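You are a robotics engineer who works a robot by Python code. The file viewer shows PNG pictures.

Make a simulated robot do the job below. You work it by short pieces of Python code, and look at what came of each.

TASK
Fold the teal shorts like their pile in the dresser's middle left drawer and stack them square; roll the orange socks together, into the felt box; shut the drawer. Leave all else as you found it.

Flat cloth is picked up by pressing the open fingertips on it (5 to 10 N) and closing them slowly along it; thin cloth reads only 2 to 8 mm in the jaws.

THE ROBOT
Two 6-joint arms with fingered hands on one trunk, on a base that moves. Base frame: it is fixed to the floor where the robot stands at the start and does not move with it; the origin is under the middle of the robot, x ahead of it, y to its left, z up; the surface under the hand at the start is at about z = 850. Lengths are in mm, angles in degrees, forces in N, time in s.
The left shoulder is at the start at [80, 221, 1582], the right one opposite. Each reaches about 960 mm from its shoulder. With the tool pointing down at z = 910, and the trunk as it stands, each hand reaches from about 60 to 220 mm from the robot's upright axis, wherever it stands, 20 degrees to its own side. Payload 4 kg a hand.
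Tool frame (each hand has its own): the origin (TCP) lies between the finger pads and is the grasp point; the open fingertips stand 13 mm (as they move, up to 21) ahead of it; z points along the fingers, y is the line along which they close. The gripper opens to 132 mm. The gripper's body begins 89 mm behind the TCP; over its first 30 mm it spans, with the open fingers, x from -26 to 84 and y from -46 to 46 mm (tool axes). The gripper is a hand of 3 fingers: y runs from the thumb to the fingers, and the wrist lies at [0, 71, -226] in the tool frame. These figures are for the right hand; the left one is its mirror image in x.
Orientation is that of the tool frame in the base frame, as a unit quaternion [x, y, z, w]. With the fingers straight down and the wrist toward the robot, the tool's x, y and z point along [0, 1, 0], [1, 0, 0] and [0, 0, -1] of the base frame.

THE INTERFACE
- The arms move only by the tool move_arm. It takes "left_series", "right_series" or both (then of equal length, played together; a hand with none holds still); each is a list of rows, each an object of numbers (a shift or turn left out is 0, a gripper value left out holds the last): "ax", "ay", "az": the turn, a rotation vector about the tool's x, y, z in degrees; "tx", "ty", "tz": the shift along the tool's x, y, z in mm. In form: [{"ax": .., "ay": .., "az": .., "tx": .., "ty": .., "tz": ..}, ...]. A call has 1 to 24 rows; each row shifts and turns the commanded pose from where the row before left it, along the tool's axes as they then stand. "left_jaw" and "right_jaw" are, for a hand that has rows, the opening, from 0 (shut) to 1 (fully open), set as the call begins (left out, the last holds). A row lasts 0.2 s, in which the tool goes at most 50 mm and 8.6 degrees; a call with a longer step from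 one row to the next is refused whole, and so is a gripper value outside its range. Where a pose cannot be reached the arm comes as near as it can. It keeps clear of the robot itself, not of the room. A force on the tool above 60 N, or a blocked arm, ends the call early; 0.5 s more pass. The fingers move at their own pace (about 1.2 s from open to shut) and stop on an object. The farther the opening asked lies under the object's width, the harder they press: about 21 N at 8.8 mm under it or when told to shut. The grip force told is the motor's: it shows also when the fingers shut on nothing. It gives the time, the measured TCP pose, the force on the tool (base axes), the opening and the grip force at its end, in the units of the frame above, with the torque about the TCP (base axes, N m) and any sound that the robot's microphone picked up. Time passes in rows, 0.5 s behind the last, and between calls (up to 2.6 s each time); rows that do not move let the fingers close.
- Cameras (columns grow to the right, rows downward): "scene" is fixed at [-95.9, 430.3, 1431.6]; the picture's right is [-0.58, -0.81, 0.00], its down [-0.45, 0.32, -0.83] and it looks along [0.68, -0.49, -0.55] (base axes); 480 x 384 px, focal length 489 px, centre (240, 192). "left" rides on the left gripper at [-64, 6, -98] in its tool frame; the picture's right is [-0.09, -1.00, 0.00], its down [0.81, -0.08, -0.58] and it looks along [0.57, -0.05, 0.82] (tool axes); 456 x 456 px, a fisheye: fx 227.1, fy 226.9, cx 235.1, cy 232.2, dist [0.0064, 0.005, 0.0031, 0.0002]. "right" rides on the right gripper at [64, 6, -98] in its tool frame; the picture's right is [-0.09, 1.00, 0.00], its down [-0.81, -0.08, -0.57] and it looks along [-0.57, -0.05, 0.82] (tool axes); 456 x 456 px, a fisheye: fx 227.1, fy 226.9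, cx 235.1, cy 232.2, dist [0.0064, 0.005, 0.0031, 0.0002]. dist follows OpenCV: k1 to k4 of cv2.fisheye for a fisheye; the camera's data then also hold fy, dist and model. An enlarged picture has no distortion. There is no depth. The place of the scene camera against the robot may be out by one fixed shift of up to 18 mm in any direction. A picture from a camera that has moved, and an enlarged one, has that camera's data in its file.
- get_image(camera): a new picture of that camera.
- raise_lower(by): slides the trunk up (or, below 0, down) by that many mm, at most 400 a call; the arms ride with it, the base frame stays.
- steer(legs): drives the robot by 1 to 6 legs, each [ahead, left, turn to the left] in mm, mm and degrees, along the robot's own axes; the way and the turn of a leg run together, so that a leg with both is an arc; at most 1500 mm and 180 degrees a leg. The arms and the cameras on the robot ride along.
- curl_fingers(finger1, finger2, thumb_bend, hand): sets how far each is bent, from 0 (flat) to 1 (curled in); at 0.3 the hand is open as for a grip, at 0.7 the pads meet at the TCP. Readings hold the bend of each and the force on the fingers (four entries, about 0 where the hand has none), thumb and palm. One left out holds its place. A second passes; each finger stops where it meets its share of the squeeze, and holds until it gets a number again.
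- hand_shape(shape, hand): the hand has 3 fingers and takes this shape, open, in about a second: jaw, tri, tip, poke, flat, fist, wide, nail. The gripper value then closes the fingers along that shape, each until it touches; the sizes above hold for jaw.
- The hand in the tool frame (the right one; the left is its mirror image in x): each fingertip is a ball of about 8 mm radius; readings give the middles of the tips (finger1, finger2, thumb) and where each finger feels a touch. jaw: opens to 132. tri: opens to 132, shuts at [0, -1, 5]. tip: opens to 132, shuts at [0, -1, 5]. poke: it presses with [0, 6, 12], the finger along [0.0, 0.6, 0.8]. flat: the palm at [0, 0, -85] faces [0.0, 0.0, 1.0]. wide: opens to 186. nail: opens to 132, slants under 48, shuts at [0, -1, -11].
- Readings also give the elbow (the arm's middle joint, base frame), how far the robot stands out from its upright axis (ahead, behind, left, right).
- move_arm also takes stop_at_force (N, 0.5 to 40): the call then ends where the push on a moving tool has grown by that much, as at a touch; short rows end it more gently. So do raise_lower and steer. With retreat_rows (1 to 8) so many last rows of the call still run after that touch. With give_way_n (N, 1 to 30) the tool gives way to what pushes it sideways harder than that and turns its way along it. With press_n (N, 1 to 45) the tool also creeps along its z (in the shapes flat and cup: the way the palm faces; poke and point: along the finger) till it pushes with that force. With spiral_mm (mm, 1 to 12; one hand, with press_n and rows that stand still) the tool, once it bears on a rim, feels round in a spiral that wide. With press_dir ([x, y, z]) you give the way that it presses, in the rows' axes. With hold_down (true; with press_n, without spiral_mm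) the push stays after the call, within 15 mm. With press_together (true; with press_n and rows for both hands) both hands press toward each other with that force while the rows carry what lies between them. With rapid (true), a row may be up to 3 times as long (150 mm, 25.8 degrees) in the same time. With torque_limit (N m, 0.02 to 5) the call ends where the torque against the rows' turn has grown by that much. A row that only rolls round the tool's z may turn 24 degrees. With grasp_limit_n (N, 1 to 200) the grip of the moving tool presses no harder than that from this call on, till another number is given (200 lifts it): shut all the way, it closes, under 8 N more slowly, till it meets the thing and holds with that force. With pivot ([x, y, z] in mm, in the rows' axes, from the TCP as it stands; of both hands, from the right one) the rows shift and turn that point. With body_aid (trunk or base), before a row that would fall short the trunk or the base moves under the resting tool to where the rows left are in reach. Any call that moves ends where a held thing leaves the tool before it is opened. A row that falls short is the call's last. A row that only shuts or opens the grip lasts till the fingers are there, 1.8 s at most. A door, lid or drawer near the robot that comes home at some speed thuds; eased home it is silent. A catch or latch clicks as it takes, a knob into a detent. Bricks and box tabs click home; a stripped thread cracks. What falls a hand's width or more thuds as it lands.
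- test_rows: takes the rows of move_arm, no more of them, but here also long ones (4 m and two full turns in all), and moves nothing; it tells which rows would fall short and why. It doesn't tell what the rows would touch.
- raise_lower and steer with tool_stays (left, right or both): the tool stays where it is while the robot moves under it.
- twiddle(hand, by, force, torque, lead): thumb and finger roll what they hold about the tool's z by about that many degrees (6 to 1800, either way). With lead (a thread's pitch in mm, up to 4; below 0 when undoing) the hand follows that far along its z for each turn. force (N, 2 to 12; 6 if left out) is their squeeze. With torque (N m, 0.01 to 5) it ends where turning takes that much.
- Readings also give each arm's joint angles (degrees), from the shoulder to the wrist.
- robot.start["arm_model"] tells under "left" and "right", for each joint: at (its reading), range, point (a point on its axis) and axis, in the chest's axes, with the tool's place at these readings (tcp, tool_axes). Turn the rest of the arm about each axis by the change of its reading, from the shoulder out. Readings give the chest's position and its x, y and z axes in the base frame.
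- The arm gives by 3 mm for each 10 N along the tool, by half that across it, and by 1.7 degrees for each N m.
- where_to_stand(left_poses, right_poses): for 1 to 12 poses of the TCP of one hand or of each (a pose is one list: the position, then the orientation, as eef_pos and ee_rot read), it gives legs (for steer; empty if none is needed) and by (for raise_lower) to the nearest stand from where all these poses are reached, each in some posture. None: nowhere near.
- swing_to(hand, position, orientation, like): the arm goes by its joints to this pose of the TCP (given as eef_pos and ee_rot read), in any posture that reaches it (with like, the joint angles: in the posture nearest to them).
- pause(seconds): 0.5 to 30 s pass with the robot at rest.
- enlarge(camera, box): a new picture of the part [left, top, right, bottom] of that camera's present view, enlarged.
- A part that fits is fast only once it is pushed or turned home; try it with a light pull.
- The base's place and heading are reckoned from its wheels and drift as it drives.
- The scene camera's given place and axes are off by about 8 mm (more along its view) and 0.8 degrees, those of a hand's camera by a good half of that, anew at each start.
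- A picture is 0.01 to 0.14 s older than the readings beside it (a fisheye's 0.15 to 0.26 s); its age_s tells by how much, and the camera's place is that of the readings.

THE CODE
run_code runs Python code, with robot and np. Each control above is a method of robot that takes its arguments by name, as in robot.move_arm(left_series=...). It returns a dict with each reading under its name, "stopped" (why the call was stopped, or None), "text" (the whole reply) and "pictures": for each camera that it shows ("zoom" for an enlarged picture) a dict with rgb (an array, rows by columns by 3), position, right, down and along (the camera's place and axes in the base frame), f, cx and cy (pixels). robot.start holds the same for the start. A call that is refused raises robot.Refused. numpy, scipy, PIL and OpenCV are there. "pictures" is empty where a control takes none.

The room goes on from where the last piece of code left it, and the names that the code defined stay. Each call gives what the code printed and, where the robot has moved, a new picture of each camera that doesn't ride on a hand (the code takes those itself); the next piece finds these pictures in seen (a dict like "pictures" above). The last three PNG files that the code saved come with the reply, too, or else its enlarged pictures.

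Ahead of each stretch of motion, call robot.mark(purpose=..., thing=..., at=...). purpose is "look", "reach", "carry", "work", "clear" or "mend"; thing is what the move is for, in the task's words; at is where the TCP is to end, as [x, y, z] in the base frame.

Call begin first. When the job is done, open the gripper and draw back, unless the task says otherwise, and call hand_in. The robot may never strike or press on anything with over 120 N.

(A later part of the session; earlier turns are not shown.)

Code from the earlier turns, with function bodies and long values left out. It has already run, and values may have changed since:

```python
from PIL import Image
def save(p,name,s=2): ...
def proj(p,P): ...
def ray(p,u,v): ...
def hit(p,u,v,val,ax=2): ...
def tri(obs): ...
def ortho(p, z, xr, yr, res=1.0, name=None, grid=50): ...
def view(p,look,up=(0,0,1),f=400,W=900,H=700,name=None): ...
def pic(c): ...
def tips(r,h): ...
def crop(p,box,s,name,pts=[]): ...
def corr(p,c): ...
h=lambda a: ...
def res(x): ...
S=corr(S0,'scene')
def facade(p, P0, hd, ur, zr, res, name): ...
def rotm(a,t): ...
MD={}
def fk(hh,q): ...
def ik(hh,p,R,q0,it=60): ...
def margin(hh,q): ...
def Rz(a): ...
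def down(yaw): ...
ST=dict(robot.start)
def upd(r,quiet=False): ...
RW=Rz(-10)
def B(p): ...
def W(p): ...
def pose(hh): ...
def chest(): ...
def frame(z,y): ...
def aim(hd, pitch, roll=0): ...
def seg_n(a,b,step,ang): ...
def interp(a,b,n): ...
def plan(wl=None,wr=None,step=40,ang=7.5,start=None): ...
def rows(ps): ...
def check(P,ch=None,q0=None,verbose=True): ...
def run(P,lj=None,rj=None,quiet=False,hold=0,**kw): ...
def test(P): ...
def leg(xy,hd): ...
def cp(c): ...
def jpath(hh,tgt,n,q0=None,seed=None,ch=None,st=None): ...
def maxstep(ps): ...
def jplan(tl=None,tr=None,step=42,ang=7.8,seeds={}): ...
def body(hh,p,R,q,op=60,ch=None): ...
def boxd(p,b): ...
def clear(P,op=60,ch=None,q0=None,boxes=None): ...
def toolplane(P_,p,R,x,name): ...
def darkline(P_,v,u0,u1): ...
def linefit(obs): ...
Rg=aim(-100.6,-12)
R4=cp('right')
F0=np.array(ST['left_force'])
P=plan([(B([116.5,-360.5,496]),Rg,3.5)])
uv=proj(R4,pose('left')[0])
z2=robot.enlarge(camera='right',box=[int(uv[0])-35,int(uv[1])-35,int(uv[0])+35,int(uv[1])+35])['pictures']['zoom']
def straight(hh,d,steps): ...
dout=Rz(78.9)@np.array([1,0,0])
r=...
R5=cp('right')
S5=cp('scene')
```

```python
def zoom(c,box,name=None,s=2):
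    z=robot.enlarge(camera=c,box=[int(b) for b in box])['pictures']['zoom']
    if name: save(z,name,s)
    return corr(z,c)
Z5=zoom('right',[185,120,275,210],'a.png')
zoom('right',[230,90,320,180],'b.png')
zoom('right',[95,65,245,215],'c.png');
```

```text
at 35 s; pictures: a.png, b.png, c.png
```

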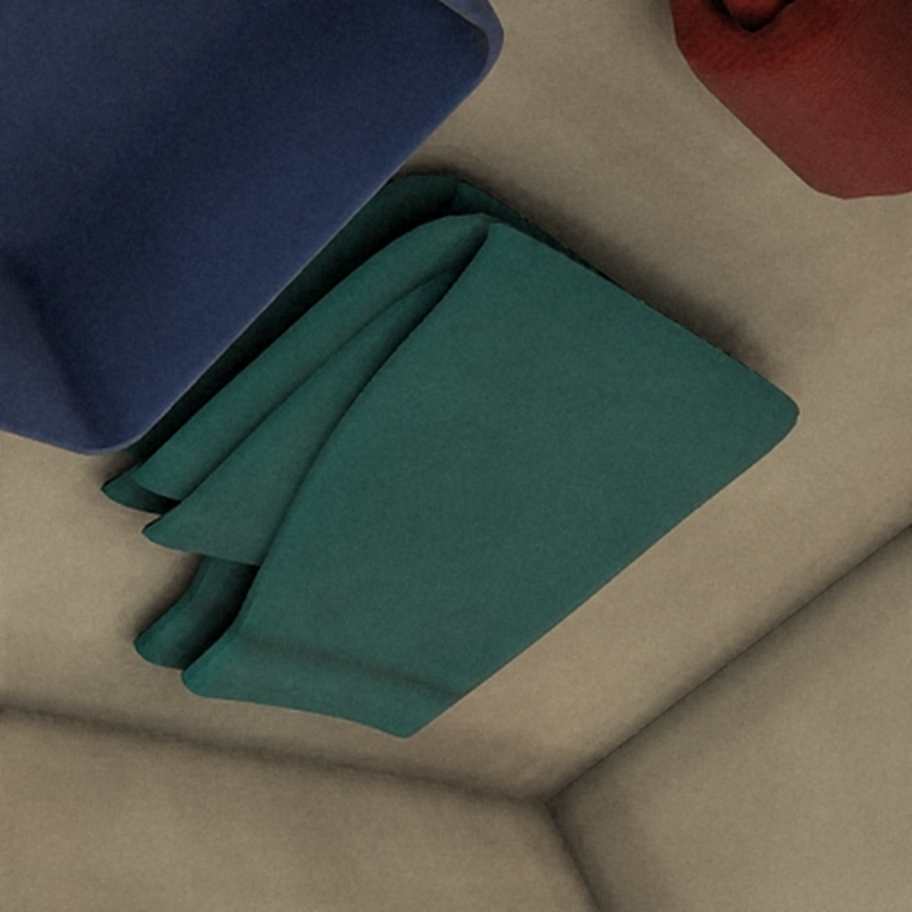

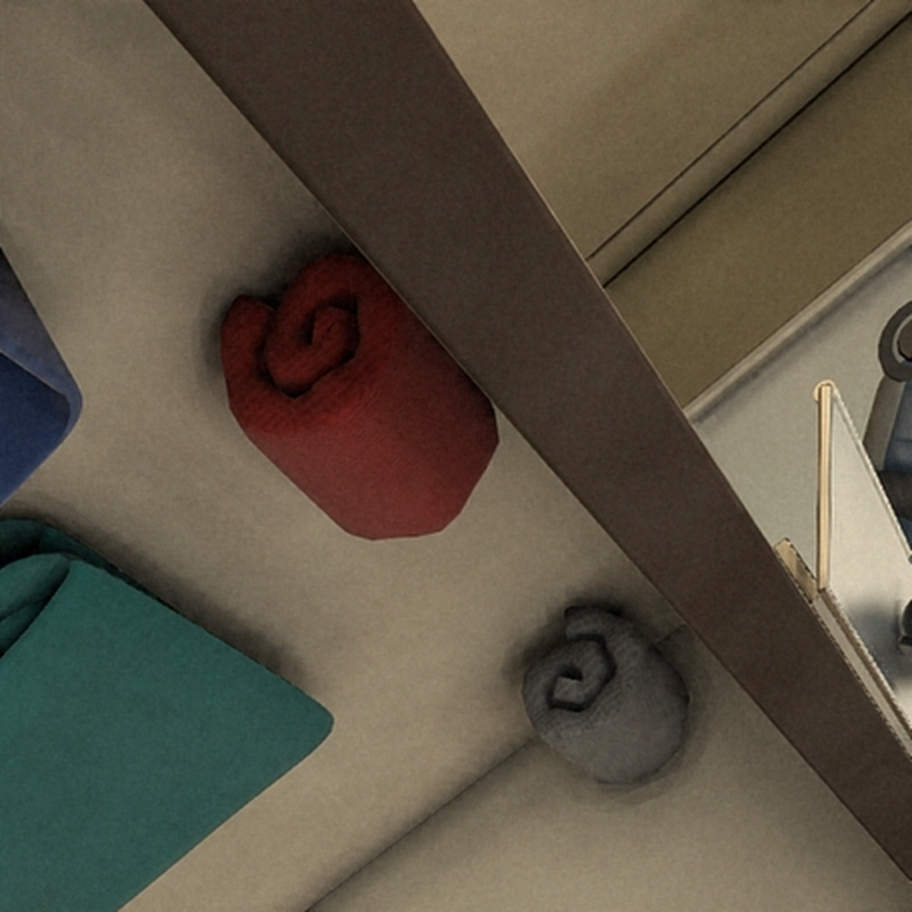

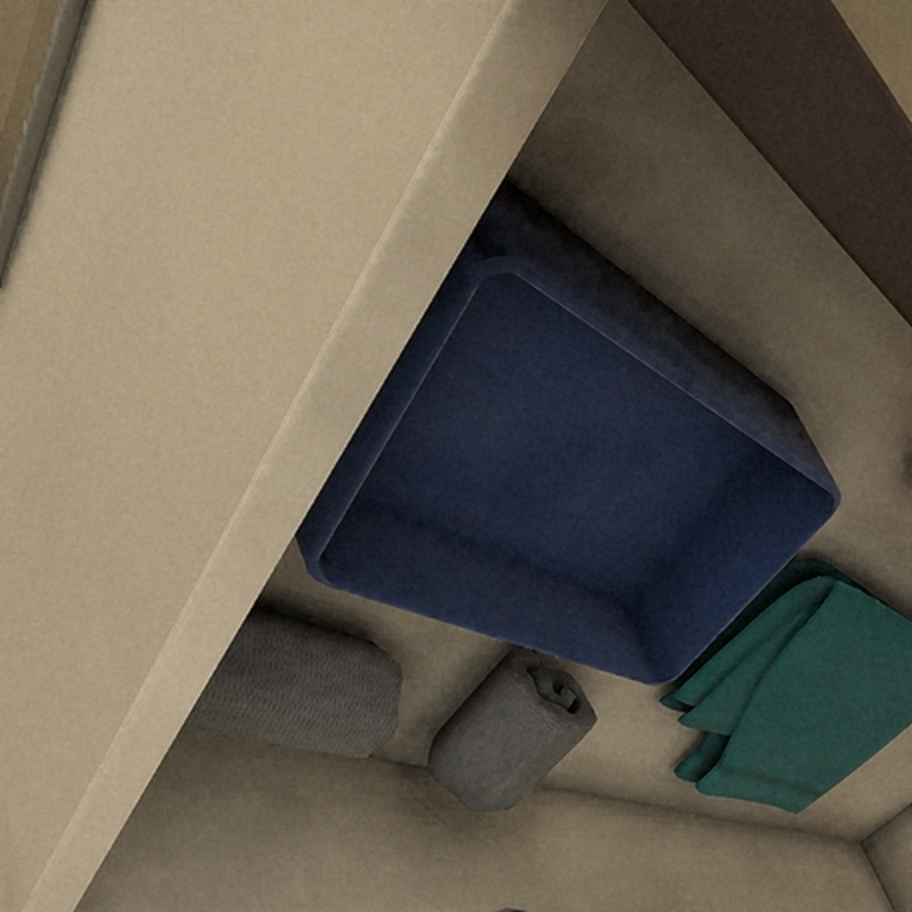

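```python
robot.mark(purpose='clear',thing="pull of the dresser's middle left drawer",at=[float(v) for v in B([120,35,875])])
d=B([0,0.82,-0.57])
r=upd(robot.move_arm(left_series=[{'tx':0}]*3+straight('left',d,[3,6,10,12])+straight('left',B([0,1,0]),[12,8]),left_jaw=40/132))
print(W(tips(ST,'left')))
R5=cp('right'); Z5=zoom('right',[185,120,275,210])
if not r['stopped']:
    r=upd(robot.raise_lower(by=300))
R6=cp('right'); save(R6,'a.png'); 
```

```text
t 38.2 stopped None base [-22.4, 466.7, -101.3] chest [-23.0, 465.4, 981.4]
  left W [120.   25.6 481.8] F [-0.1, 0.3, 0.1] open 39.1 grip 0.1 q [4.5, -37.0, 0.0, 104.9, 38.3, -4.8, -39.5]
  right W [-248.8  -98.1  631.2] F [-0.1, 1.0, -4.6] open 65.5 grip 0.0 q [4.7, 11.3, 0.0, 119.6, 15.2, -93.5, -124.7]
[[108.5  26.8 510.5]
 [131.4  27.6 510.5]
 [120.6  13.2 453.3]]
t 42.5 stopped None base [-22.4, 466.7, -101.3] chest [-23.1, 465.0, 1281.3]
  left W [119.7  25.3 781.2] F [0.0, 0.7, 0.1] open 39.1 grip 0.1 q [4.8, -36.9, 0.0, 104.8, 43.5, -5.0, -44.9]
  right W [-248.5  -98.   930.7] F [-0.4, 0.7, -4.8] open 65.5 grip 0.1 q [4.6, 11.2, 0.0, 119.7, 15.2, -93.5, -124.7]
at 43 s; pictures: scene, a.png
```

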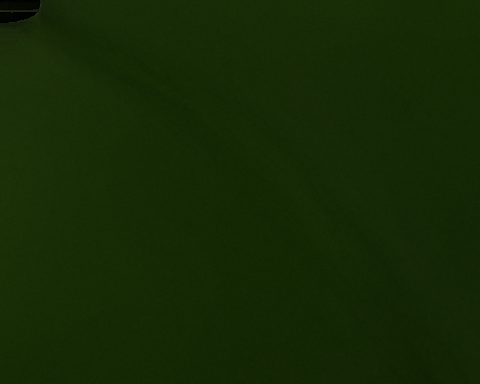

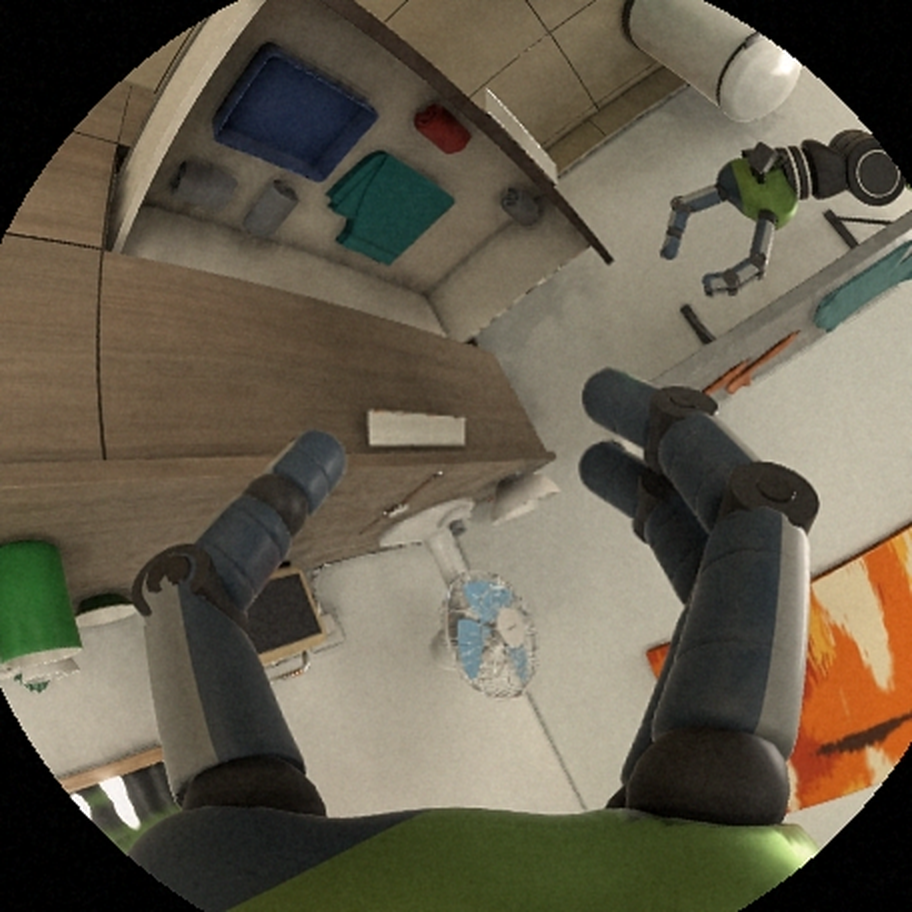

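```python
Z6=zoom('right',[155,62,235,142],'a.png')
Z6b=zoom('right',[100,10,200,110],'b.png')
Z5b=Z5
```

```text
at 43 s; pictures: a.png, b.png
```

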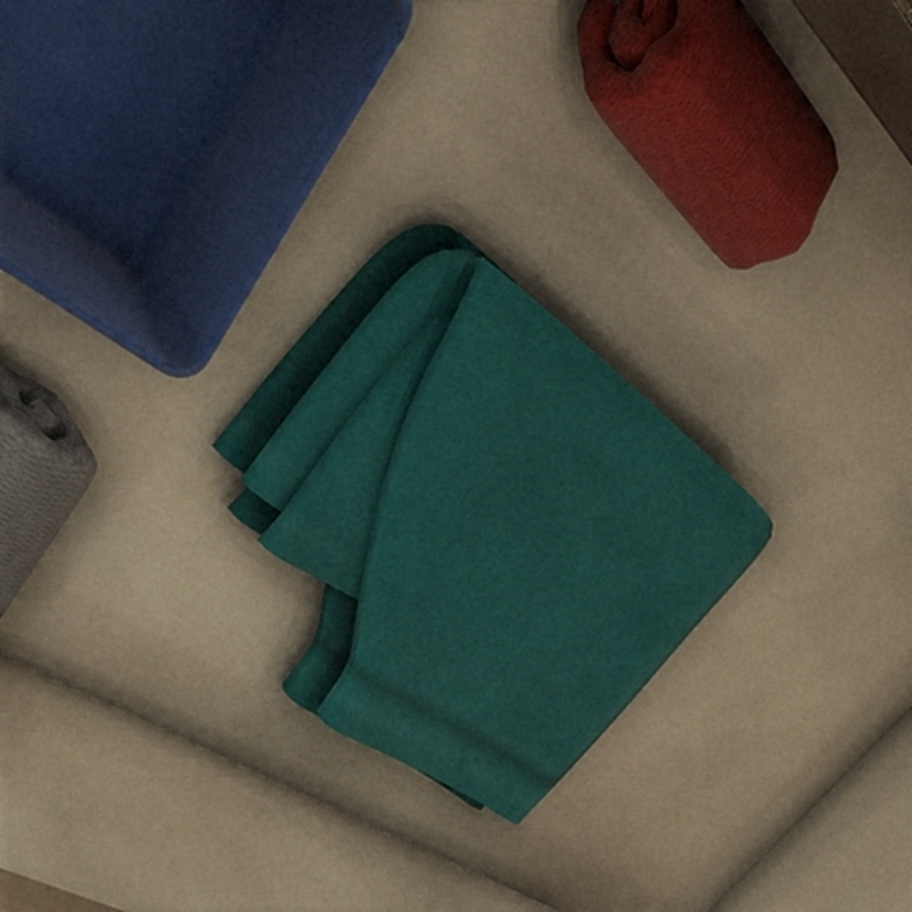

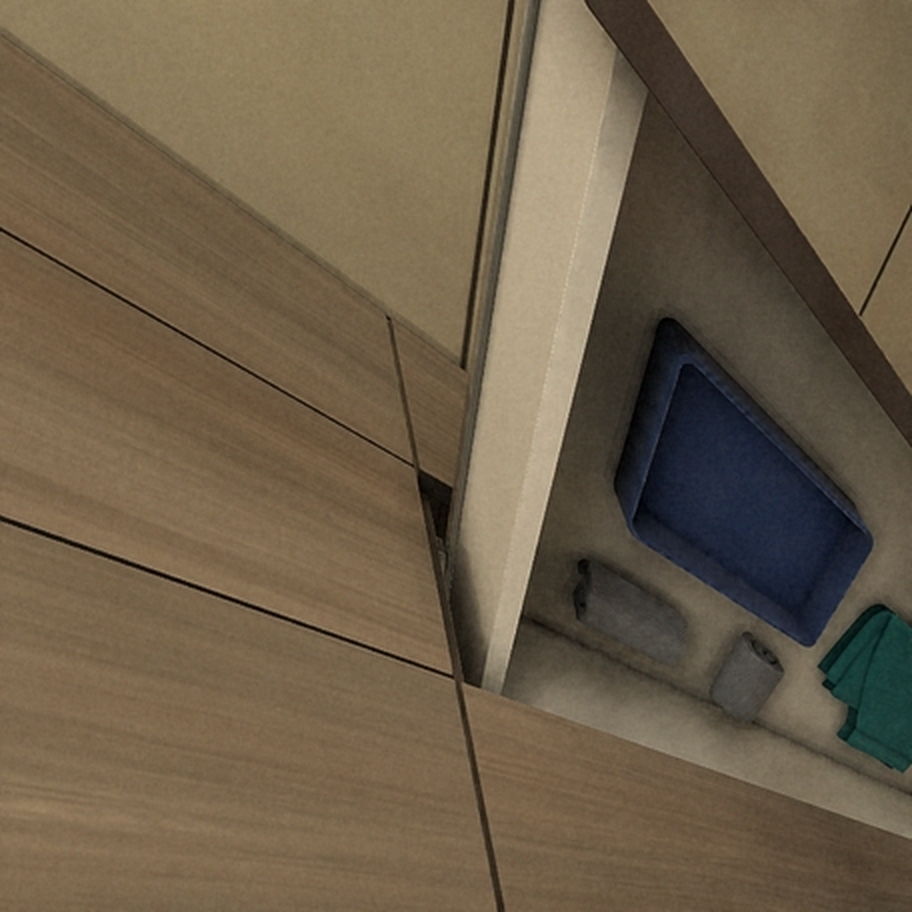

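```python
print(Z5['f'],Z5['cx'],Z5['cy'],Z6['f'],Z6['cx'],Z6['cy'])
for nm,a,b in [('fold/centre corner',(800,410),(773,526)),('waist centre',(405,738),(517,823)),('waist outer',(186,688),(318,712)),('fold outer',(490,223),(478,256)),('hem top',(143,535),(260,541)),('hem 2',(133,476),(245,483)),('hem low',(102,489),(213,444)),('waist low',(135,648),(283,688))]:
    X,e=tri([(Z5,*h(a)),(Z6,*h(b))]); print(nm,W(X),e[0])
for nm,a,b in [('box near R',(333,163),(270,44)),('box near L',(466,243),(377,117)),('box far L',(385,321),(319,180)),('box far R',(241,287),(215,134)),('floor corner',(481,397),(428,296)),('front top L',(697,381),(613,261)),('red',(535,244),(443,128))]:
    X,e=tri([(R5,*h(a)),(R6,*h(b))]); print(nm,W(X),e[0])
def orthoW(p,z,xr,yr,res=1.0,name=None,grid=50):
    q=dict(p)
    for k in ['position','right','down','along']: q[k]=W(p[k])
    return ortho(q,z,xr,yr,res,name,grid)
orthoW(R6,310,(-300,550),(-500,50),0.8,'a.png'); orthoW(Z6,335,(50,400),(-400,-80),0.4,'b.png',25);
```

```text
1015.1 253.6 555.5 820.3 416.0 799.8
fold/centre corner [ 280.3 -200.   327. ] 1.6480986159307964
waist centre [ 279.9 -391.7  327.3] 0.9557042792162572
waist outer [ 145.5 -382.5  334.1] 1.6098906959747163
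fold outer [  90.6 -195.9  330.1] 0.9346308971951262
hem top [  85.  -331.6  326.7] 1.3442694919995453
hem 2 [  71.1 -317.   320.9] 1.4218434147026229
hem low [  35.7 -301.4  346.7] 0.6937220555656182
waist low [ 141.5 -391.9  312.1] 1.6643982001470559
box near R [-194.5 -130.4  397.3] 2.5605145944606322
box near L [   7.2 -148.2  358.1] 1.6658134500820656
box far L [  -0.2 -273.7  364.7] 2.7382909993307445
box far R [-180.9 -269.2  372.5] 0.9355862146494351
floor corner [ 466.8 -440.2  303.9] 0.9577663724529106
front top L [514.4 -48.8 511. ] 1.7486579387332417
red [ 128.5 -108.   329.7] 0.049795681673587534
at 43 s; pictures: a.png, b.png
```

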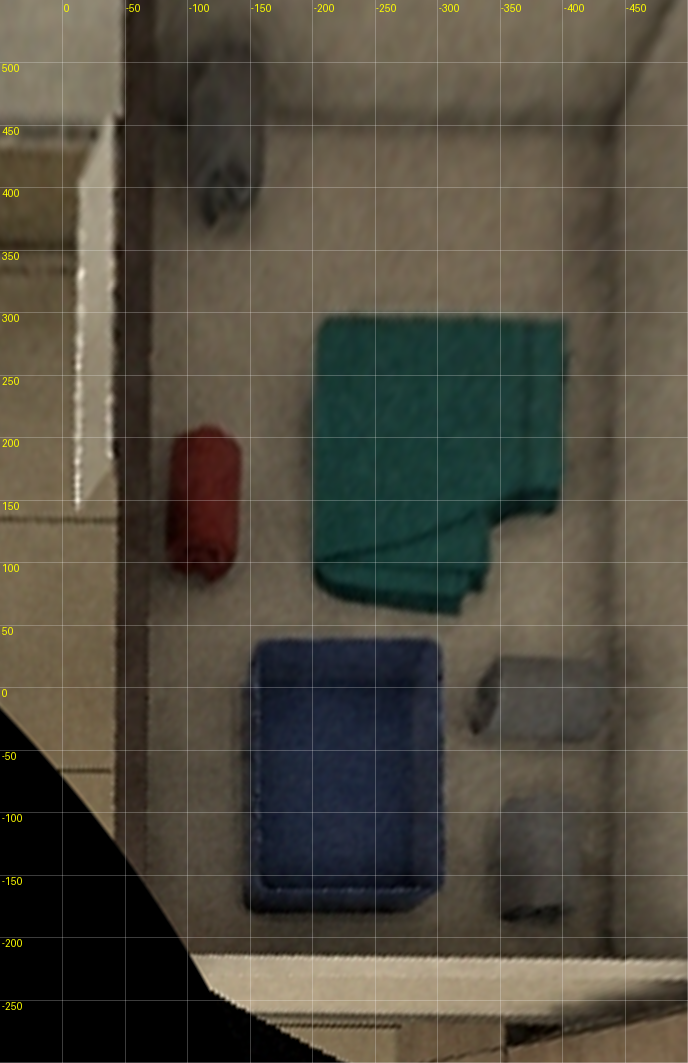

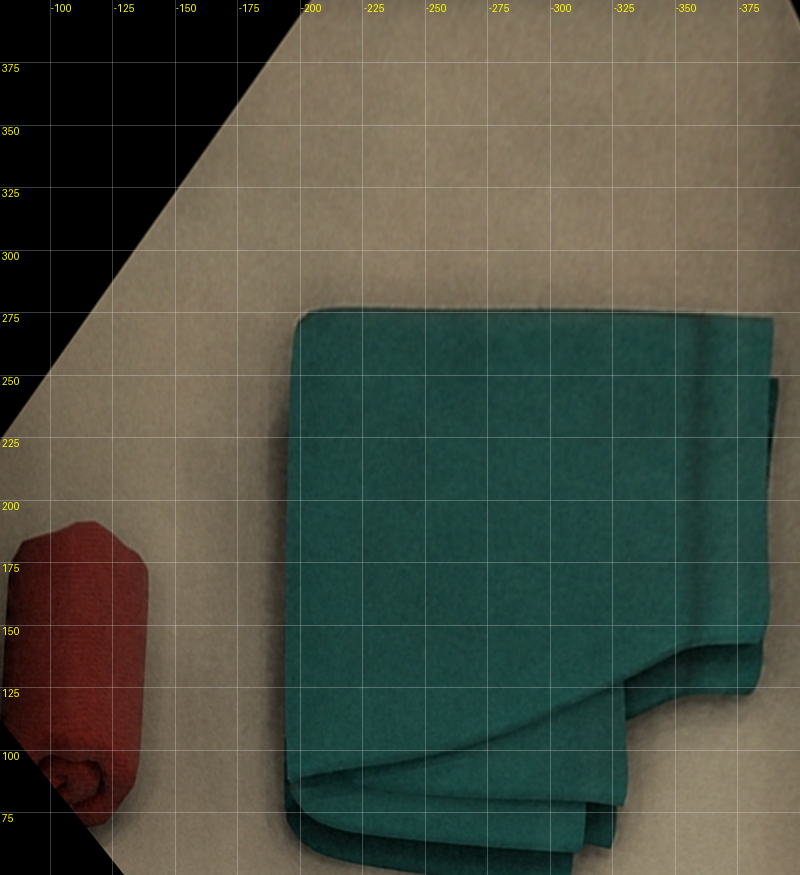

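```python
def Rx(a): return rotm(np.array([1.,0,0]),np.radians(a))
def Ry(a): return rotm(np.array([0,1.,0]),np.radians(a))
def DW(yaw,lx=0,ly=0):
    # tool down in the work frame, tool y at heading yaw; the hand's body leans toward +X by lx and toward +Y by ly
    return RW@Ry(lx)@Rx(-ly)@down(yaw)
def stand(X,Y,hd,z=1581.4): 
    C=Rz(hd-10); return (B([X,Y,z])+C@np.array([5,0,0]),C)
SEEDS={'left':[[0,20,0,80,40,-70,110],[0,20,0,80,-40,-70,-110],[0,30,0,50,0,-100,0]],'right':[[0,20,0,80,40,-70,110],[0,20,0,80,-40,-70,-110],[0,20,0,80,30,-70,-110],[0,30,0,50,0,-100,0]]}
def best_track(hh,ps,ch):
    c,C=ch;best=None
    for s in SEEDS[hh]:
        q=np.array(s,float);qs=[];ok=True
        for i,(p,R) in enumerate(ps):
            q,e=ik(hh,C.T@(p-c),C.T@R,q,60 if i==0 else 25)
            if e>1: ok=False;break
            qs.append(q)
        if ok:
            m=min(margin(hh,q) for q in qs)
            if best is None or m>best[0]: best=(m,qs)
    return best
def armgap(PL,ql,PR,qr,ch,op=40):
    return min(min(np.linalg.norm(a-b)-r-s for a,r in body('left',*PL[i],ql[i],op,ch) for b,s in body('right',*PR[i],qr[i],op,ch)) for i in range(len(PL)))
def foldpath(X,r,yaw,lx,n=4,tilt=25):
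    return [(B([X,400+r*np.cos(t),866+0.95*r*np.sin(t)]),DW(yaw,lx,-tilt*t/np.pi)) for t in np.linspace(0,np.pi,n+1)]
out=[]
for X,Y,hd in [(-40,600,-35),(-40,520,-25),(-60,450,-15),(-20,680,-45),(-60,400,0),(0,600,-35),(-80,520,-25)]:
  for z in [1581,1500]:
    ch=stand(X,Y,hd,z)
    for yl,yr in [(90,90),(-90,90),(90,-90),(-90,-90)]:
        PL=foldpath(620,120,yl,-8 if yl==90 else 0);PR=foldpath(332,200,yr,0)
        a=best_track('left',PL,ch);b=best_track('right',PR,ch)
        if a and b: print(X,Y,hd,z,yl,yr,'margins %.0f %.0f gap %.0f'%(a[0],b[0],armgap(PL,a[1],PR,b[1],ch)),a[1][0],b[1][0])
```

```text
at 43 s; pictures: none, as the robot has not moved
```

```python
def reach(hh,p,R,ch):
    b=best_track(hh,[(p,R)],ch); return '  --' if b is None else '%4d'%b[0]
for X,Y,hd in [(-40,600,-35),(0,520,-25),(0,400,0),(20,680,-45),(40,600,-35)]:
  for z in [1581,1480]:
    ch=stand(X,Y,hd,z); s=''
    for hh,XX,rr in [('left',620,120),('right',332,200)]:
        for yw in [90,-90]:
            s+=' | %s %d'%(hh[0],yw)+''.join(reach(hh,p,R,ch) for p,R in foldpath(XX,rr,yw,0,2))
    print(X,Y,hd,z,s)
```

```text
-40 600 -35 1581  | l 90  42  43  -- | l -90  --  --  -- | r 90  18   5  48 | r -90  51   7  --
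-40 600 -35 1480  | l 90  36  28  -- | l -90  11  --  -- | r 90   6  --  29 | r -90  36  --   2
0 520 -25 1581  | l 90  46  38  -- | l -90  29  --  -- | r 90  22  --  40 | r -90  47  15   9
0 520 -25 1480  | l 90  31  23  -- | l -90   9  --  -- | r 90   0  --  24 | r -90  44   5  --
0 400 0 1581  | l 90  --  39  -- | l -90  --  --  -- | r 90  --  --  37 | r -90  44  26  10
0 400 0 1480  | l 90  31  23  -- | l -90  21   3  -- | r 90  --  --  21 | r -90  33  12   1
20 680 -45 1581  | l 90  53  42  -- | l -90  22  --  -- | r 90  23  10  37 | r -90  42  --  --
20 680 -45 1480  | l 90  39  27  -- | l -90   2  --  -- | r 90   7  --  34 | r -90  28  --  --
40 600 -35 1581  | l 90  49  39  -- | l -90  20   4  -- | r 90  16   2  44 | r -90  47   4  --
40 600 -35 1480  | l 90  35  24  -- | l -90   2  --  -- | r 90  --  --  27 | r -90  37  --  --
at 43 s; pictures: none, as the robot has not moved
```

```python
def foldpath(X,r,yaw,lx,n=4,t0=0,t1=25):
    return [(B([X,400-r*np.cos(t),866+0.95*r*np.sin(t)]),DW(yaw,lx,t0+(t1-t0)*t/np.pi)) for t in np.linspace(0,np.pi,n+1)]
for X,Y,hd in [(-40,600,-35),(-40,520,-25),(-60,520,-35),(-20,680,-45),(-80,450,-20),(-100,560,-30),(-80,640,-45)]:
  for z in [1581,1520]:
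    ch=stand(X,Y,hd,z)
    for yl,yr in [(90,90),(90,-90)]:
        PL=foldpath(620,120,yl,-5 if yl==90 else 0);PR=foldpath(332,200,yr,0)
        a=best_track('left',PL,ch);b=best_track('right',PR,ch)
        if a and b: print(X,Y,hd,z,yl,yr,'margins %.0f %.0f gap %.0f'%(a[0],b[0],armgap(PL,a[1],PR,b[1],ch)),a[1][0],b[1][0],b[1][-1])
        else: print(X,Y,hd,z,yl,yr,a is not None,b is not None)
```

```text
-40 600 -35 1581 90 90 False False
-40 600 -35 1581 90 -90 False True
-40 600 -35 1520 90 90 False False
-40 600 -35 1520 90 -90 False False
-40 520 -25 1581 90 90 False False
-40 520 -25 1581 90 -90 False True
-40 520 -25 1520 90 90 False False
-40 520 -25 1520 90 -90 False True
-60 520 -35 1581 90 90 False False
-60 520 -35 1581 90 -90 False False
-60 520 -35 1520 90 90 True False
-60 520 -35 1520 90 -90 margins 30 5 gap -50 [  2.1  34.8   0.   36.5  40.3 -51.2 100.9] [-15.3  17.2   0.   65.2  37.5 -96.6  70. ] [-71.9  36.1   0.   36.2  13.5 -63.9 121.8]
-20 680 -45 1581 90 90 False False
-20 680 -45 1581 90 -90 False False
-20 680 -45 1520 90 90 False False
-20 680 -45 1520 90 -90 False False
-80 450 -20 1581 90 90 False False
-80 450 -20 1581 90 -90 False False
-80 450 -20 1520 90 90 False False
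-80 450 -20 1520 90 -90 False True
-100 560 -30 1581 90 90 False False
-100 560 -30 1581 90 -90 False False
-100 560 -30 1520 90 90 False False
-100 560 -30 1520 90 -90 False True
-80 640 -45 1581 90 90 False False
-80 640 -45 1581 90 -90 False False
-80 640 -45 1520 90 90 False False
-80 640 -45 1520 90 -90 False False
at 43 s; pictures: none, as the robot has not moved
```

```python
def sang(a,u,v):
    u=u-a*(a@u);v=v-a*(a@v); return np.degrees(np.arctan2(a@np.cross(u,v),u@v))
for hh in MD:
    m=MD[hh]; m['w']=m['R'].T@(m['pt'][5]-m['tcp']); m['L1']=np.linalg.norm(m['pt'][3]-m['pt'][1]); m['L2']=np.linalg.norm(m['pt'][5]-m['pt'][3])
    m['e0']=sang(m['ax'][3],m['pt'][3]-m['pt'][1],m['pt'][5]-m['pt'][3]); m['w0']=sang(m['ax'][5],m['ax'][4],m['ax'][6])
wrap=lambda a:(a+180)%360-180
def aik(hh,p,R):
    # returns both wrist solutions, and the reach shortfall
    m=MD[hh];ax=m['ax'];pt=m['pt'];Sx=pt[1];d=p+R@m['w']-Sx;D=np.linalg.norm(d)
    short=max(0,D-(m['L1']+m['L2']-1)); ce=np.clip((D*D-m['L1']**2-m['L2']**2)/(2*m['L1']*m['L2']),-1,1)
    t4=np.sign(m['e0'])*np.degrees(np.arccos(ce))-m['e0']; R4=rotm(ax[3],np.radians(t4))
    t1=sang(ax[0],pt[5]-Sx,d); R1=rotm(ax[0],np.radians(t1))
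    t2=sang(ax[1],pt[3]-Sx+R4@(pt[5]-pt[3]),R1.T@d); R2=rotm(ax[1],np.radians(t2))
    M=(R1@R2@R4).T@R@m['R'].T; v=M@ax[6]; an=np.degrees(np.arccos(np.clip(v@ax[4],-1,1))); o=[]
    for s in (1,-1):
        t6=s*an-m['w0']; R6=rotm(ax[5],np.radians(t6)); t5=sang(ax[4],R6@ax[6],v); R5=rotm(ax[4],np.radians(t5))
        t7=sang(ax[6],ax[5],(R5@R6).T@M@ax[5]); o.append(wrap(m['at']+np.array([t1,t2,0,t4,t5,t6,t7])))
    return o,short
q=np.array(ST['right_joint angles']);p,R,_,_=fk('right',q);print(aik('right',p,R),q)
def track(hh,ps,ch):
    c,C=ch; sol=[aik(hh,C.T@(p-c),C.T@R) for p,R in ps]; best=None
    for b in (0,1):
        qs=[s[0][b] for s in sol]; m=min(margin(hh,q)-s[1] for q,s in zip(qs,sol))
        j=max([np.abs(a-b_).max() for a,b_ in zip(qs[:-1],qs[1:])]+[0])
        if j>150: m=min(m,-30)
        if best is None or m>best[0]: best=(m,qs)
    return best
def bodyarr(hh,p,R,q,op,ch):
    b=body(hh,p,R,q,op,ch); return np.array([a for a,r in b]),np.array([r for a,r in b])
def evalcfg(PL,PR,ch,op=45):
    a=track('left',PL,ch);b=track('right',PR,ch); gap=999;wall=999
    for i in range(len(PL)):
        A,ra=bodyarr('left',*PL[i],a[1][i],op,ch);Bq,rb=bodyarr('right',*PR[i],b[1][i],op,ch)
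        gap=min(gap,(np.linalg.norm(A[:,None]-Bq[None],axis=2)-ra[:,None]-rb[None]).min())
        wall=min(wall,(720-W(A)[:,0]-ra).min(),(720-W(Bq)[:,0]-rb).min())
    return a[0],b[0],gap,wall,a[1],b[1]
def fp(X,r,yaw,lx,sg,t0,t1,n=4):
    return [(B([X,400-sg*r*np.cos(t),866+0.9*r*np.sin(t)]),DW(yaw,lx,sg*(t0+(t1-t0)*t/np.pi))) for t in np.linspace(0,np.pi,n+1)]
import time,itertools
from scipy.optimize import minimize
t0=time.time(); outs=[]
for sg,yl,yr in itertools.product([1,-1],[90,-90,180],[90,-90,180]):
    def f(x):
        X,Y,hd,z=np.clip(x,[-200,320,-70,1350],[20,800,10,1581])
        e=evalcfg(fp(620,120,yl,-5,sg,0,20,2),fp(332,200,yr,-5,sg,0,20,2),stand(X,Y,hd,z)); return -min(e[0],e[1],e[2]/2)
    x0=np.array([-30,560,-40,1520.])
    o=minimize(f,x0,method='Nelder-Mead',options=dict(maxfev=90,initial_simplex=np.vstack([x0,x0+np.diag([40,-80,-12,-50])])))
    x=np.clip(o.x,[-200,320,-70,1350],[20,800,10,1581]); e=evalcfg(fp(620,120,yl,-5,sg,0,20),fp(332,200,yr,-5,sg,0,20),stand(*x))
    print(sg,yl,yr,x,np.array(e[:4]),round(time.time()-t0))
```

```text
([array([   4.6,   11.2,    0. ,  119.7, -164.8,   93.5,   55.3]), array([   4.6,   11.2,    0. ,  119.7,   15.2,  -93.5, -124.7])], 0) [   4.6   11.2    0.   119.7   15.2  -93.5 -124.7]
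1 90 90 [  20.   723.8  -58.2 1581. ] [ -6.   13.7 -51.4  12.7] 0
1 90 -90 [  20.   649.1  -48.6 1581. ] [ 9.1  7.  18.6 12.7] 1
1 90 180 [ -30.  560.  -40. 1520.] [ 32.5 -30.  -54.4  12.7] 1
1 -90 90 [  20.   660.5  -70.  1557. ] [ -6.   -2.3 -99.5  57.7] 1
1 -90 -90 [  20.   608.5  -60.5 1580.2] [-14.5   2.8 -39.9  57.7] 1
1 -90 180 [  10.  560.  -40. 1520.] [-14.2 -30.  -73.1  57.7] 2
1 180 90 [  20.   709.3  -51.5 1548.1] [-12.9   6.5 -67.5  39. ] 2
1 180 -90 [  20.   725.4  -54.5 1527. ] [-1.6 -1.9 -3.7 39. ] 2
1 180 180 [ -30.  560.  -40. 1520.] [  5.4 -30.  -59.9  39. ] 2
-1 90 90 [  20.   667.   -59.1 1581. ] [-10.6  15.6 -37.9  13.1] 3
-1 90 -90 [  20.   528.3  -35.5 1566.3] [12.   3.7 15.7 13.1] 3
-1 90 180 [ -30.  560.  -40. 1520.] [  6.  -30.  -41.1  13.1] 3
-1 -90 90 [ -54.6  539.1  -62.6 1472. ] [ -9.7   2.7 -90.4  54.4] 3
-1 -90 -90 [  19.9  487.8  -57.1 1575.4] [-20.3   5.7 -63.9  54.4] 4
-1 -90 180 [ -95.   470.   -53.5 1463.8] [ -14.5  -30.  -112.4   54.4] 4
-1 180 90 [  20.   613.2  -50.1 1561.7] [-22.3   6.9 -60.8  39. ] 4
-1 180 -90 [  20.   637.6  -52.  1510.7] [ -1.1  -6.5 -11.7  39. ] 4
-1 180 180 [ -30.  560.  -40. 1520.] [-15.3 -30.  -50.6  39. ] 5
at 43 s; pictures: none, as the robot has not moved
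```

```python
def q3(a,s): return a[0]*(1-s)*(1-2*s)+a[1]*4*s*(1-s)+a[2]*s*(2*s-1)
def fp2(X,r,yaw,par,sg,n=4):
    o=[]
    for s in np.linspace(0,1,n+1):
        t=s*np.pi; k=1-0.13*np.sin(2*t)**2
        o.append((B([X,400-sg*k*r*np.cos(t),866+0.95*k*r*np.sin(t)]),DW(yaw+q3(par[0:3],s),q3(par[3:6],s),sg*q3(par[6:9],s))))
    return o
lo=np.array([-150,320,-70,1400]+[-12,-25,-12,-8,-35,-15,-5,-20,12]*2,float); hi=np.array([30,760,0,1581]+[12,25,12,5,35,15,8,30,30]*2,float)
RES={}
for sg in [1,-1]:
    def ev(x,n=4): return evalcfg(fp2(620,120,90,x[4:13],sg,n),fp2(332,200,-90,x[13:22],sg,n),stand(*x[:4]))
    def f(x):
        e=ev(x); v=np.array([e[0],e[1],e[2]/2.5,e[3]*1.5]); return np.log(np.exp(-v/3).sum())*3+0.0008*np.sum((x[4:]-np.array([0,0,0,0,0,0,0,10,20]*2))**2)
    x0=np.array([20,620 if sg==1 else 540,-45,1570]+[0,0,0,-5,-5,-5,0,10,20]*2,float)
    sc=np.array([10,10,1,10]+[1]*18,float)
    o=minimize(lambda u:f(u*sc),x0/sc,method='L-BFGS-B',bounds=list(zip(lo/sc,hi/sc)),options=dict(maxiter=40,eps=0.2))
    x=o.x*sc; RES[sg]=x; e=ev(x,8); print(sg,x[:4],x[4:13],x[13:],np.array(e[:4])); print(np.array(e[4])[::4]);print(np.array(e[5])[::4])
```

```text
1 [   8.9  738.2  -55.5 1523.6] [  9.9   0.4   0.8  -8.  -12.5 -12.4   8.    9.6  30. ] [-12.  -21.   -0.6  -8.  -26.7  -9.8   8.   24.5  12. ] [36.9 26.9 63.8 20.9]
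[[  5.   31.6   0.   38.9  39.1 -29.4 120.1]
 [ 15.    9.8   0.   90.4  33.6 -61.2 119.3]
 [ 39.2   0.9   0.   73.4  75.3 -65.3  68.7]]
[[-12.7  36.8   0.   33.1  33.5 -83.   48.3]
 [-36.8  -2.2   0.  116.1  25.3 -79.8  89.2]
 [-59.9   6.6   0.   79.8  28.2 -75.9  88.1]]
-1 [ -37.5  459.5  -29.2 1581. ] [ -1.2   3.2   2.7  -7.3  -9.4 -15.   -5.   -0.3  12. ] [  1.  -19.8 -10.4  -8.  -16.6 -10.8   8.   25.4  12.1] [26.8 27.5 51.5 17.7]
[[ 29.   16.7   0.   53.5  48.  -71.9  69.6]
 [ 11.5  12.4   0.   80.1  36.6 -71.7 102.2]
 [ -7.5  32.8   0.   28.8  23.5 -34.  109.2]]
[[-65.   20.    0.   47.6  52.7 -44.4  89.6]
 [-32.1  -7.2   0.  105.5  64.8 -71.3  99. ]
 [ -7.5   5.1   0.   66.1  54.5 -83.3  61.3]]
at 43 s; pictures: none, as the robot has not moved
```

```python
for sg,yl,yr in [(1,90,90),(1,-90,-90),(1,-90,90),(1,180,-90),(1,180,90),(-1,90,90)]:
    def ev(x,n=4): return evalcfg(fp2(620,120,yl,x[4:13],sg,n),fp2(332,200,yr,x[13:22],sg,n),stand(*x[:4]))
    def f(x):
        e=ev(x); v=np.array([e[0],e[1],e[2]/2.5,e[3]*1.5]); return np.log(np.exp(-v/3).sum())*3+0.0008*np.sum((x[4:]-np.array([0,0,0,0,0,0,0,10,20]*2))**2)
    x0=np.array([20,650 if sg==1 else 540,-50,1550]+[0,0,0,-5,-5,-5,0,10,20]*2,float)
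    o=minimize(lambda u:f(u*sc),x0/sc,method='L-BFGS-B',bounds=list(zip(lo/sc,hi/sc)),options=dict(maxiter=50,eps=0.2))
    x=o.x*sc; RES[sg,yl,yr]=x; e=ev(x,8); print(sg,yl,yr,x[:4],x[4:13],x[13:],np.array(e[:4])); print(np.array(e[4])[::8]);print(np.array(e[5])[::8])
```

```text
1 90 90 [  30.   710.   -48.1 1545.1] [-0.1  0.6  0.3 -4.7 -6.6 -5.9 -0.1 10.7 20.3] [ 0.1 -0.3 -0.2 -5.1 -4.  -4.4  0.4  7.4 19. ] [  0.4   6.8 -48.8  12.9]
[[  -3.5   45.5    0.    12.1 -135.6   30.1  -73.9]
 [  27.6    2.5    0.    73.  -116.2   62.3  -97.9]]
[[ -17.8   13.7    0.    65.6  -37.9  -58.8 -104.2]
 [ -79.    18.1    0.    53.2  -50.5 -102.9  -53.6]]
1 -90 -90 [  30.   649.5  -55.8 1550.3] [ -3.1  -0.9   0.9  -8.   -5.7 -11.2   8.   11.1  30. ] [ -0.   -0.5  -4.2  -4.8  -5.3 -13.1   0.   10.   12. ] [ 1.3  2.2  4.2 60.9]
[[  0.9  45.4   0.   12.1 -25.7 -81.1 -26.4]
 [ 33.   -4.    0.   86.4 -13.7 -77.1 -63. ]]
[[-17.9  32.1   0.   35.8  33.1 -92.   44.3]
 [-73.3   4.4   0.   77.4  25.5 -60.6  99.7]]
1 -90 90 [  27.4  588.1  -52.9 1502.9] [-0.4 -0.1 -0.  -6.4 -5.3 -5.1  3.  10.2 20.1] [ 0.  -0.1 -0.  -5.  -4.7 -4.9  0.  10.  20. ] [ -5.5  -4.7 -95.6  59.1]
[[   1.1   31.5    0.    45.9  -27.3 -103.6  -36.8]
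 [  33.1   -1.8    0.    93.6  -20.5  -93.9  -70.4]]
[[ -36.8    7.8    0.    80.6  -38.3  -74.9  -98.5]
 [ -93.3   34.4    0.    33.7  -46.  -107.8  -45. ]]
1 180 -90 [  30.   716.3  -54.6 1541.6] [-8.5 -0.3 10.7 -8.  -3.1 12.4  8.  10.9 30. ] [ -4.5 -21.6 -12.   -6.8 -31.6 -15.    3.5  18.9  12. ] [34.9 21.5 60.1 28.5]
[[  -5.3   30.7    0.    36.9  -53.2  -41.8  -93.6]
 [  29.9    0.5    0.    80.5    4.6  -48.9 -133.9]]
[[-11.4  36.8   0.   29.4  32.1 -87.5  41.5]
 [-63.7  -1.2   0.   84.5  27.5 -59.   97.3]]
1 180 90 [  30.   707.1  -48.5 1524.1] [ 0.1 -0.9 -0.1 -4.9 -5.2 -3.7 -0.4 12.3 19.9] [-0.1  0.8  0.9 -4.5 -7.5 -7.4  1.   3.7 23.8] [ -3.6   5.7 -80.9  37.9]
[[-12.8  47.2   0.   12.1 125.5  49.6  94.7]
 [ 14.3  -4.    0.   87.6 164.1  38.2  49.3]]
[[ -18.9   13.     0.    70.1  -37.6  -62.6 -106.1]
 [ -81.8   17.9    0.    54.9  -55.1 -106.8  -52.9]]
-1 90 90 [ -10.3  623.5  -49.3 1581. ] [ -7.1   2.3   5.3  -0.8  -2.8 -13.6  -4.9   3.2  12. ] [ 9.8 -0.1  0.  -8.  -3.1 -4.2 -3.4 26.1 17. ] [  5.8  12.3 -52.9   4.6]
[[ 36.3  11.5   0.   61.2  47.  -72.8  80.7]
 [  0.1  41.6   0.   12.1  15.9 -22.8 127.7]]
[[ -82.    25.9    0.    39.3  -43.4  -83.   -51.6]
 [ -23.2   22.8    0.    47.7  -22.1  -58.4 -105.7]]
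at 43 s; pictures: none, as the robot has not moved
```

```python
robot.mark(purpose='reach',thing='teal shorts',at=[float(v) for v in B([620,280,865])])
r=upd(robot.raise_lower(by=255))
lg=leg(B([22,712,0]),-64.6); print(lg)
r=upd(robot.steer(legs=[lg])); print(r['text'][-250:], W(r['robot x, y, heading'][:2]+[0]))
L7=cp('left');R7=cp('right');save(L7,'a.png');save(R7,'b.png')
```

```text
t 46.1 stopped None base [-22.4, 466.7, -101.3] chest [-23.1, 465.0, 1536.6]
  left W [ 119.4   25.5 1035.6] F [0.1, 0.4, -0.2] open 39.1 grip 0.0 q [4.6, -36.9, 0.0, 104.6, 43.9, -4.7, -45.2]
  right W [-248.8  -98.9 1185.1] F [-0.6, 1.2, -5.0] open 65.5 grip 0.2 q [4.6, 11.2, 0.0, 119.4, 15.2, -93.3, -124.8]
[-211.94041739545128, 198.11535658617913, 36.7]
t 48.5 stopped None base [142.8, 689.3, -65.2] chest [142.6, 686.0, 1536.5]
  left W [ 455.5  489.1 1036.2] F [0.1, 0.2, 0.1] open 39.1 grip 0.0 q [4.8, -36.9, 0.0, 104.8, 44.2, -5.0, -45.5]
  right W [ 232.2  170.5 1184.6] F [-1.1, 0.5, -5.1] open 65.5 grip 0.0 q [4.7, 11.2, 0.0, 119.6, 15.2, -93.5, -124.7]
avel left (down, up): [-789.0, 51.0]
robot x, y, heading: [142.8, 689.3, -65.2]
stands out: [620.0, 290.0, 300.0, 300.0]
chest position: [142.6, 686.0, 1536.5]
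chest axes: [[0.4213, -0.9069, -0.003], [0.9069, 0.4213, 0.0019], [-0.0004, -0.0035, 1.0]] [ 20.9 703.6   0. ]
at 48 s; pictures: scene, a.png, b.png
```

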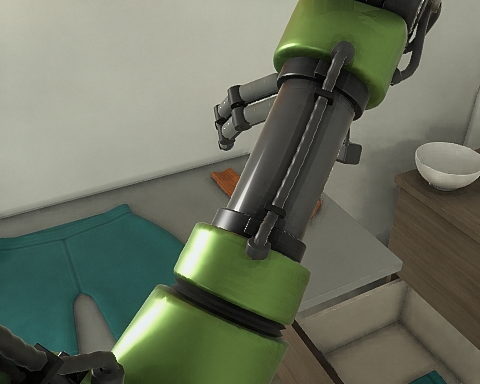

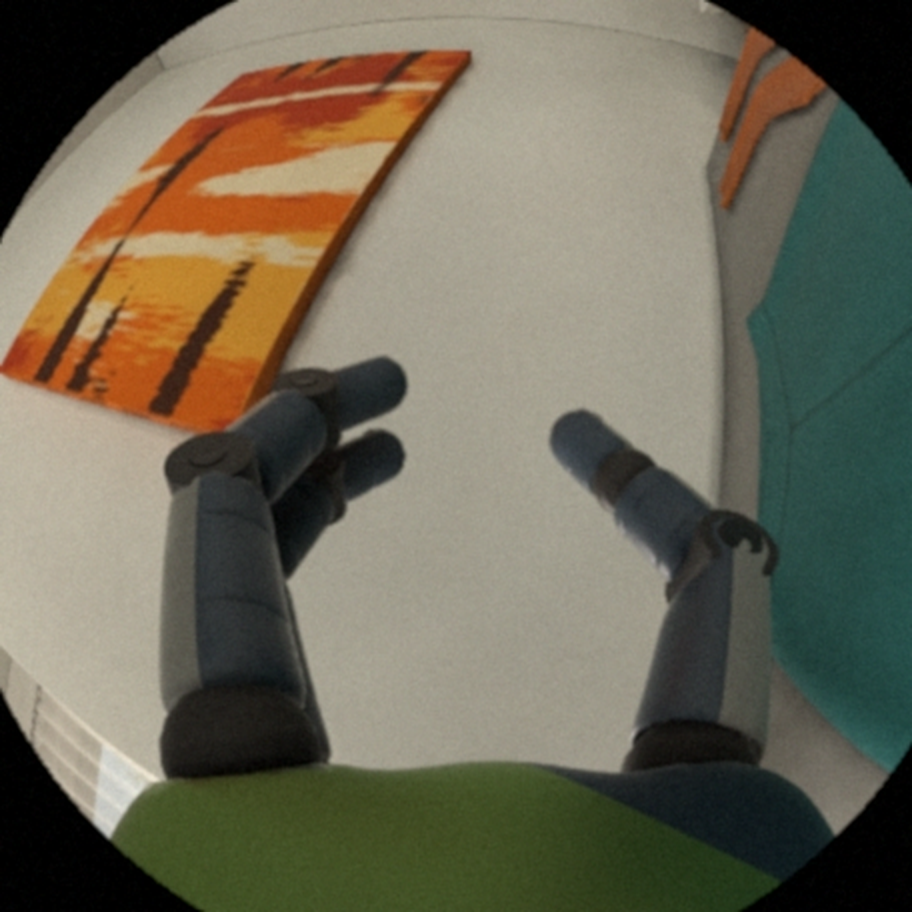

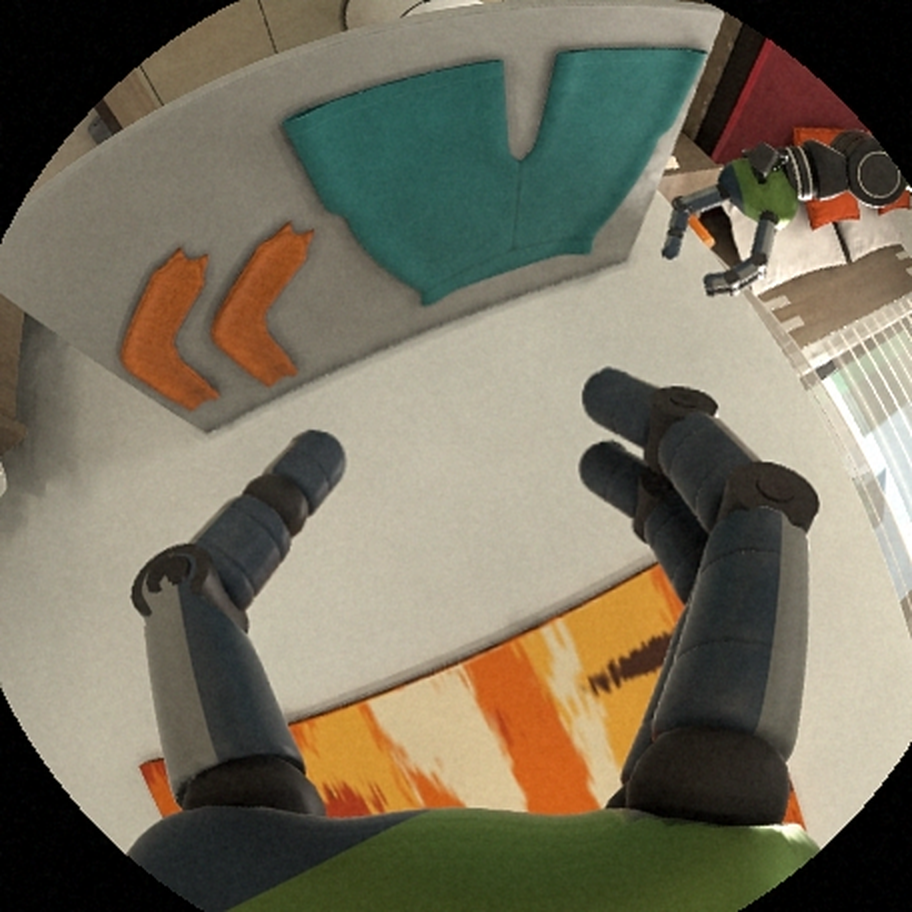

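```python
orthoW(R7,855,(220,760),(-160,680),0.75,'a.png')
orthoW(S,855,(220,760),(-160,680),0.75,'b.png')
for uv in [(208,433),(628,263),(723,12)]: print('table',W(hit(R7,*h(uv),850)))
def hitW(p,u,v,val,ax):
    o=W(p['position']);d=W(ray(p,u,v));return o+d*(val-o[ax])/d[ax]
for uv in [(470,52),(243,420)]: print('picture',hitW(L7,*h(uv),695,0))
print(hitW(R7,*h((141,762)),695,0),hitW(R7,*h((655,567)),695,0))
```

```text
table [ 693.8 -136.8  850. ]
table [707.9 607.4 850. ]
table [253.  610.1 850. ]
picture [ 695.  -487.2 1319.7]
picture [ 695.   424.4 1305.5]
[ 695.  -465.1 1291.7] [ 695.   373.8 1297. ]
at 48 s; pictures: a.png, b.png
```

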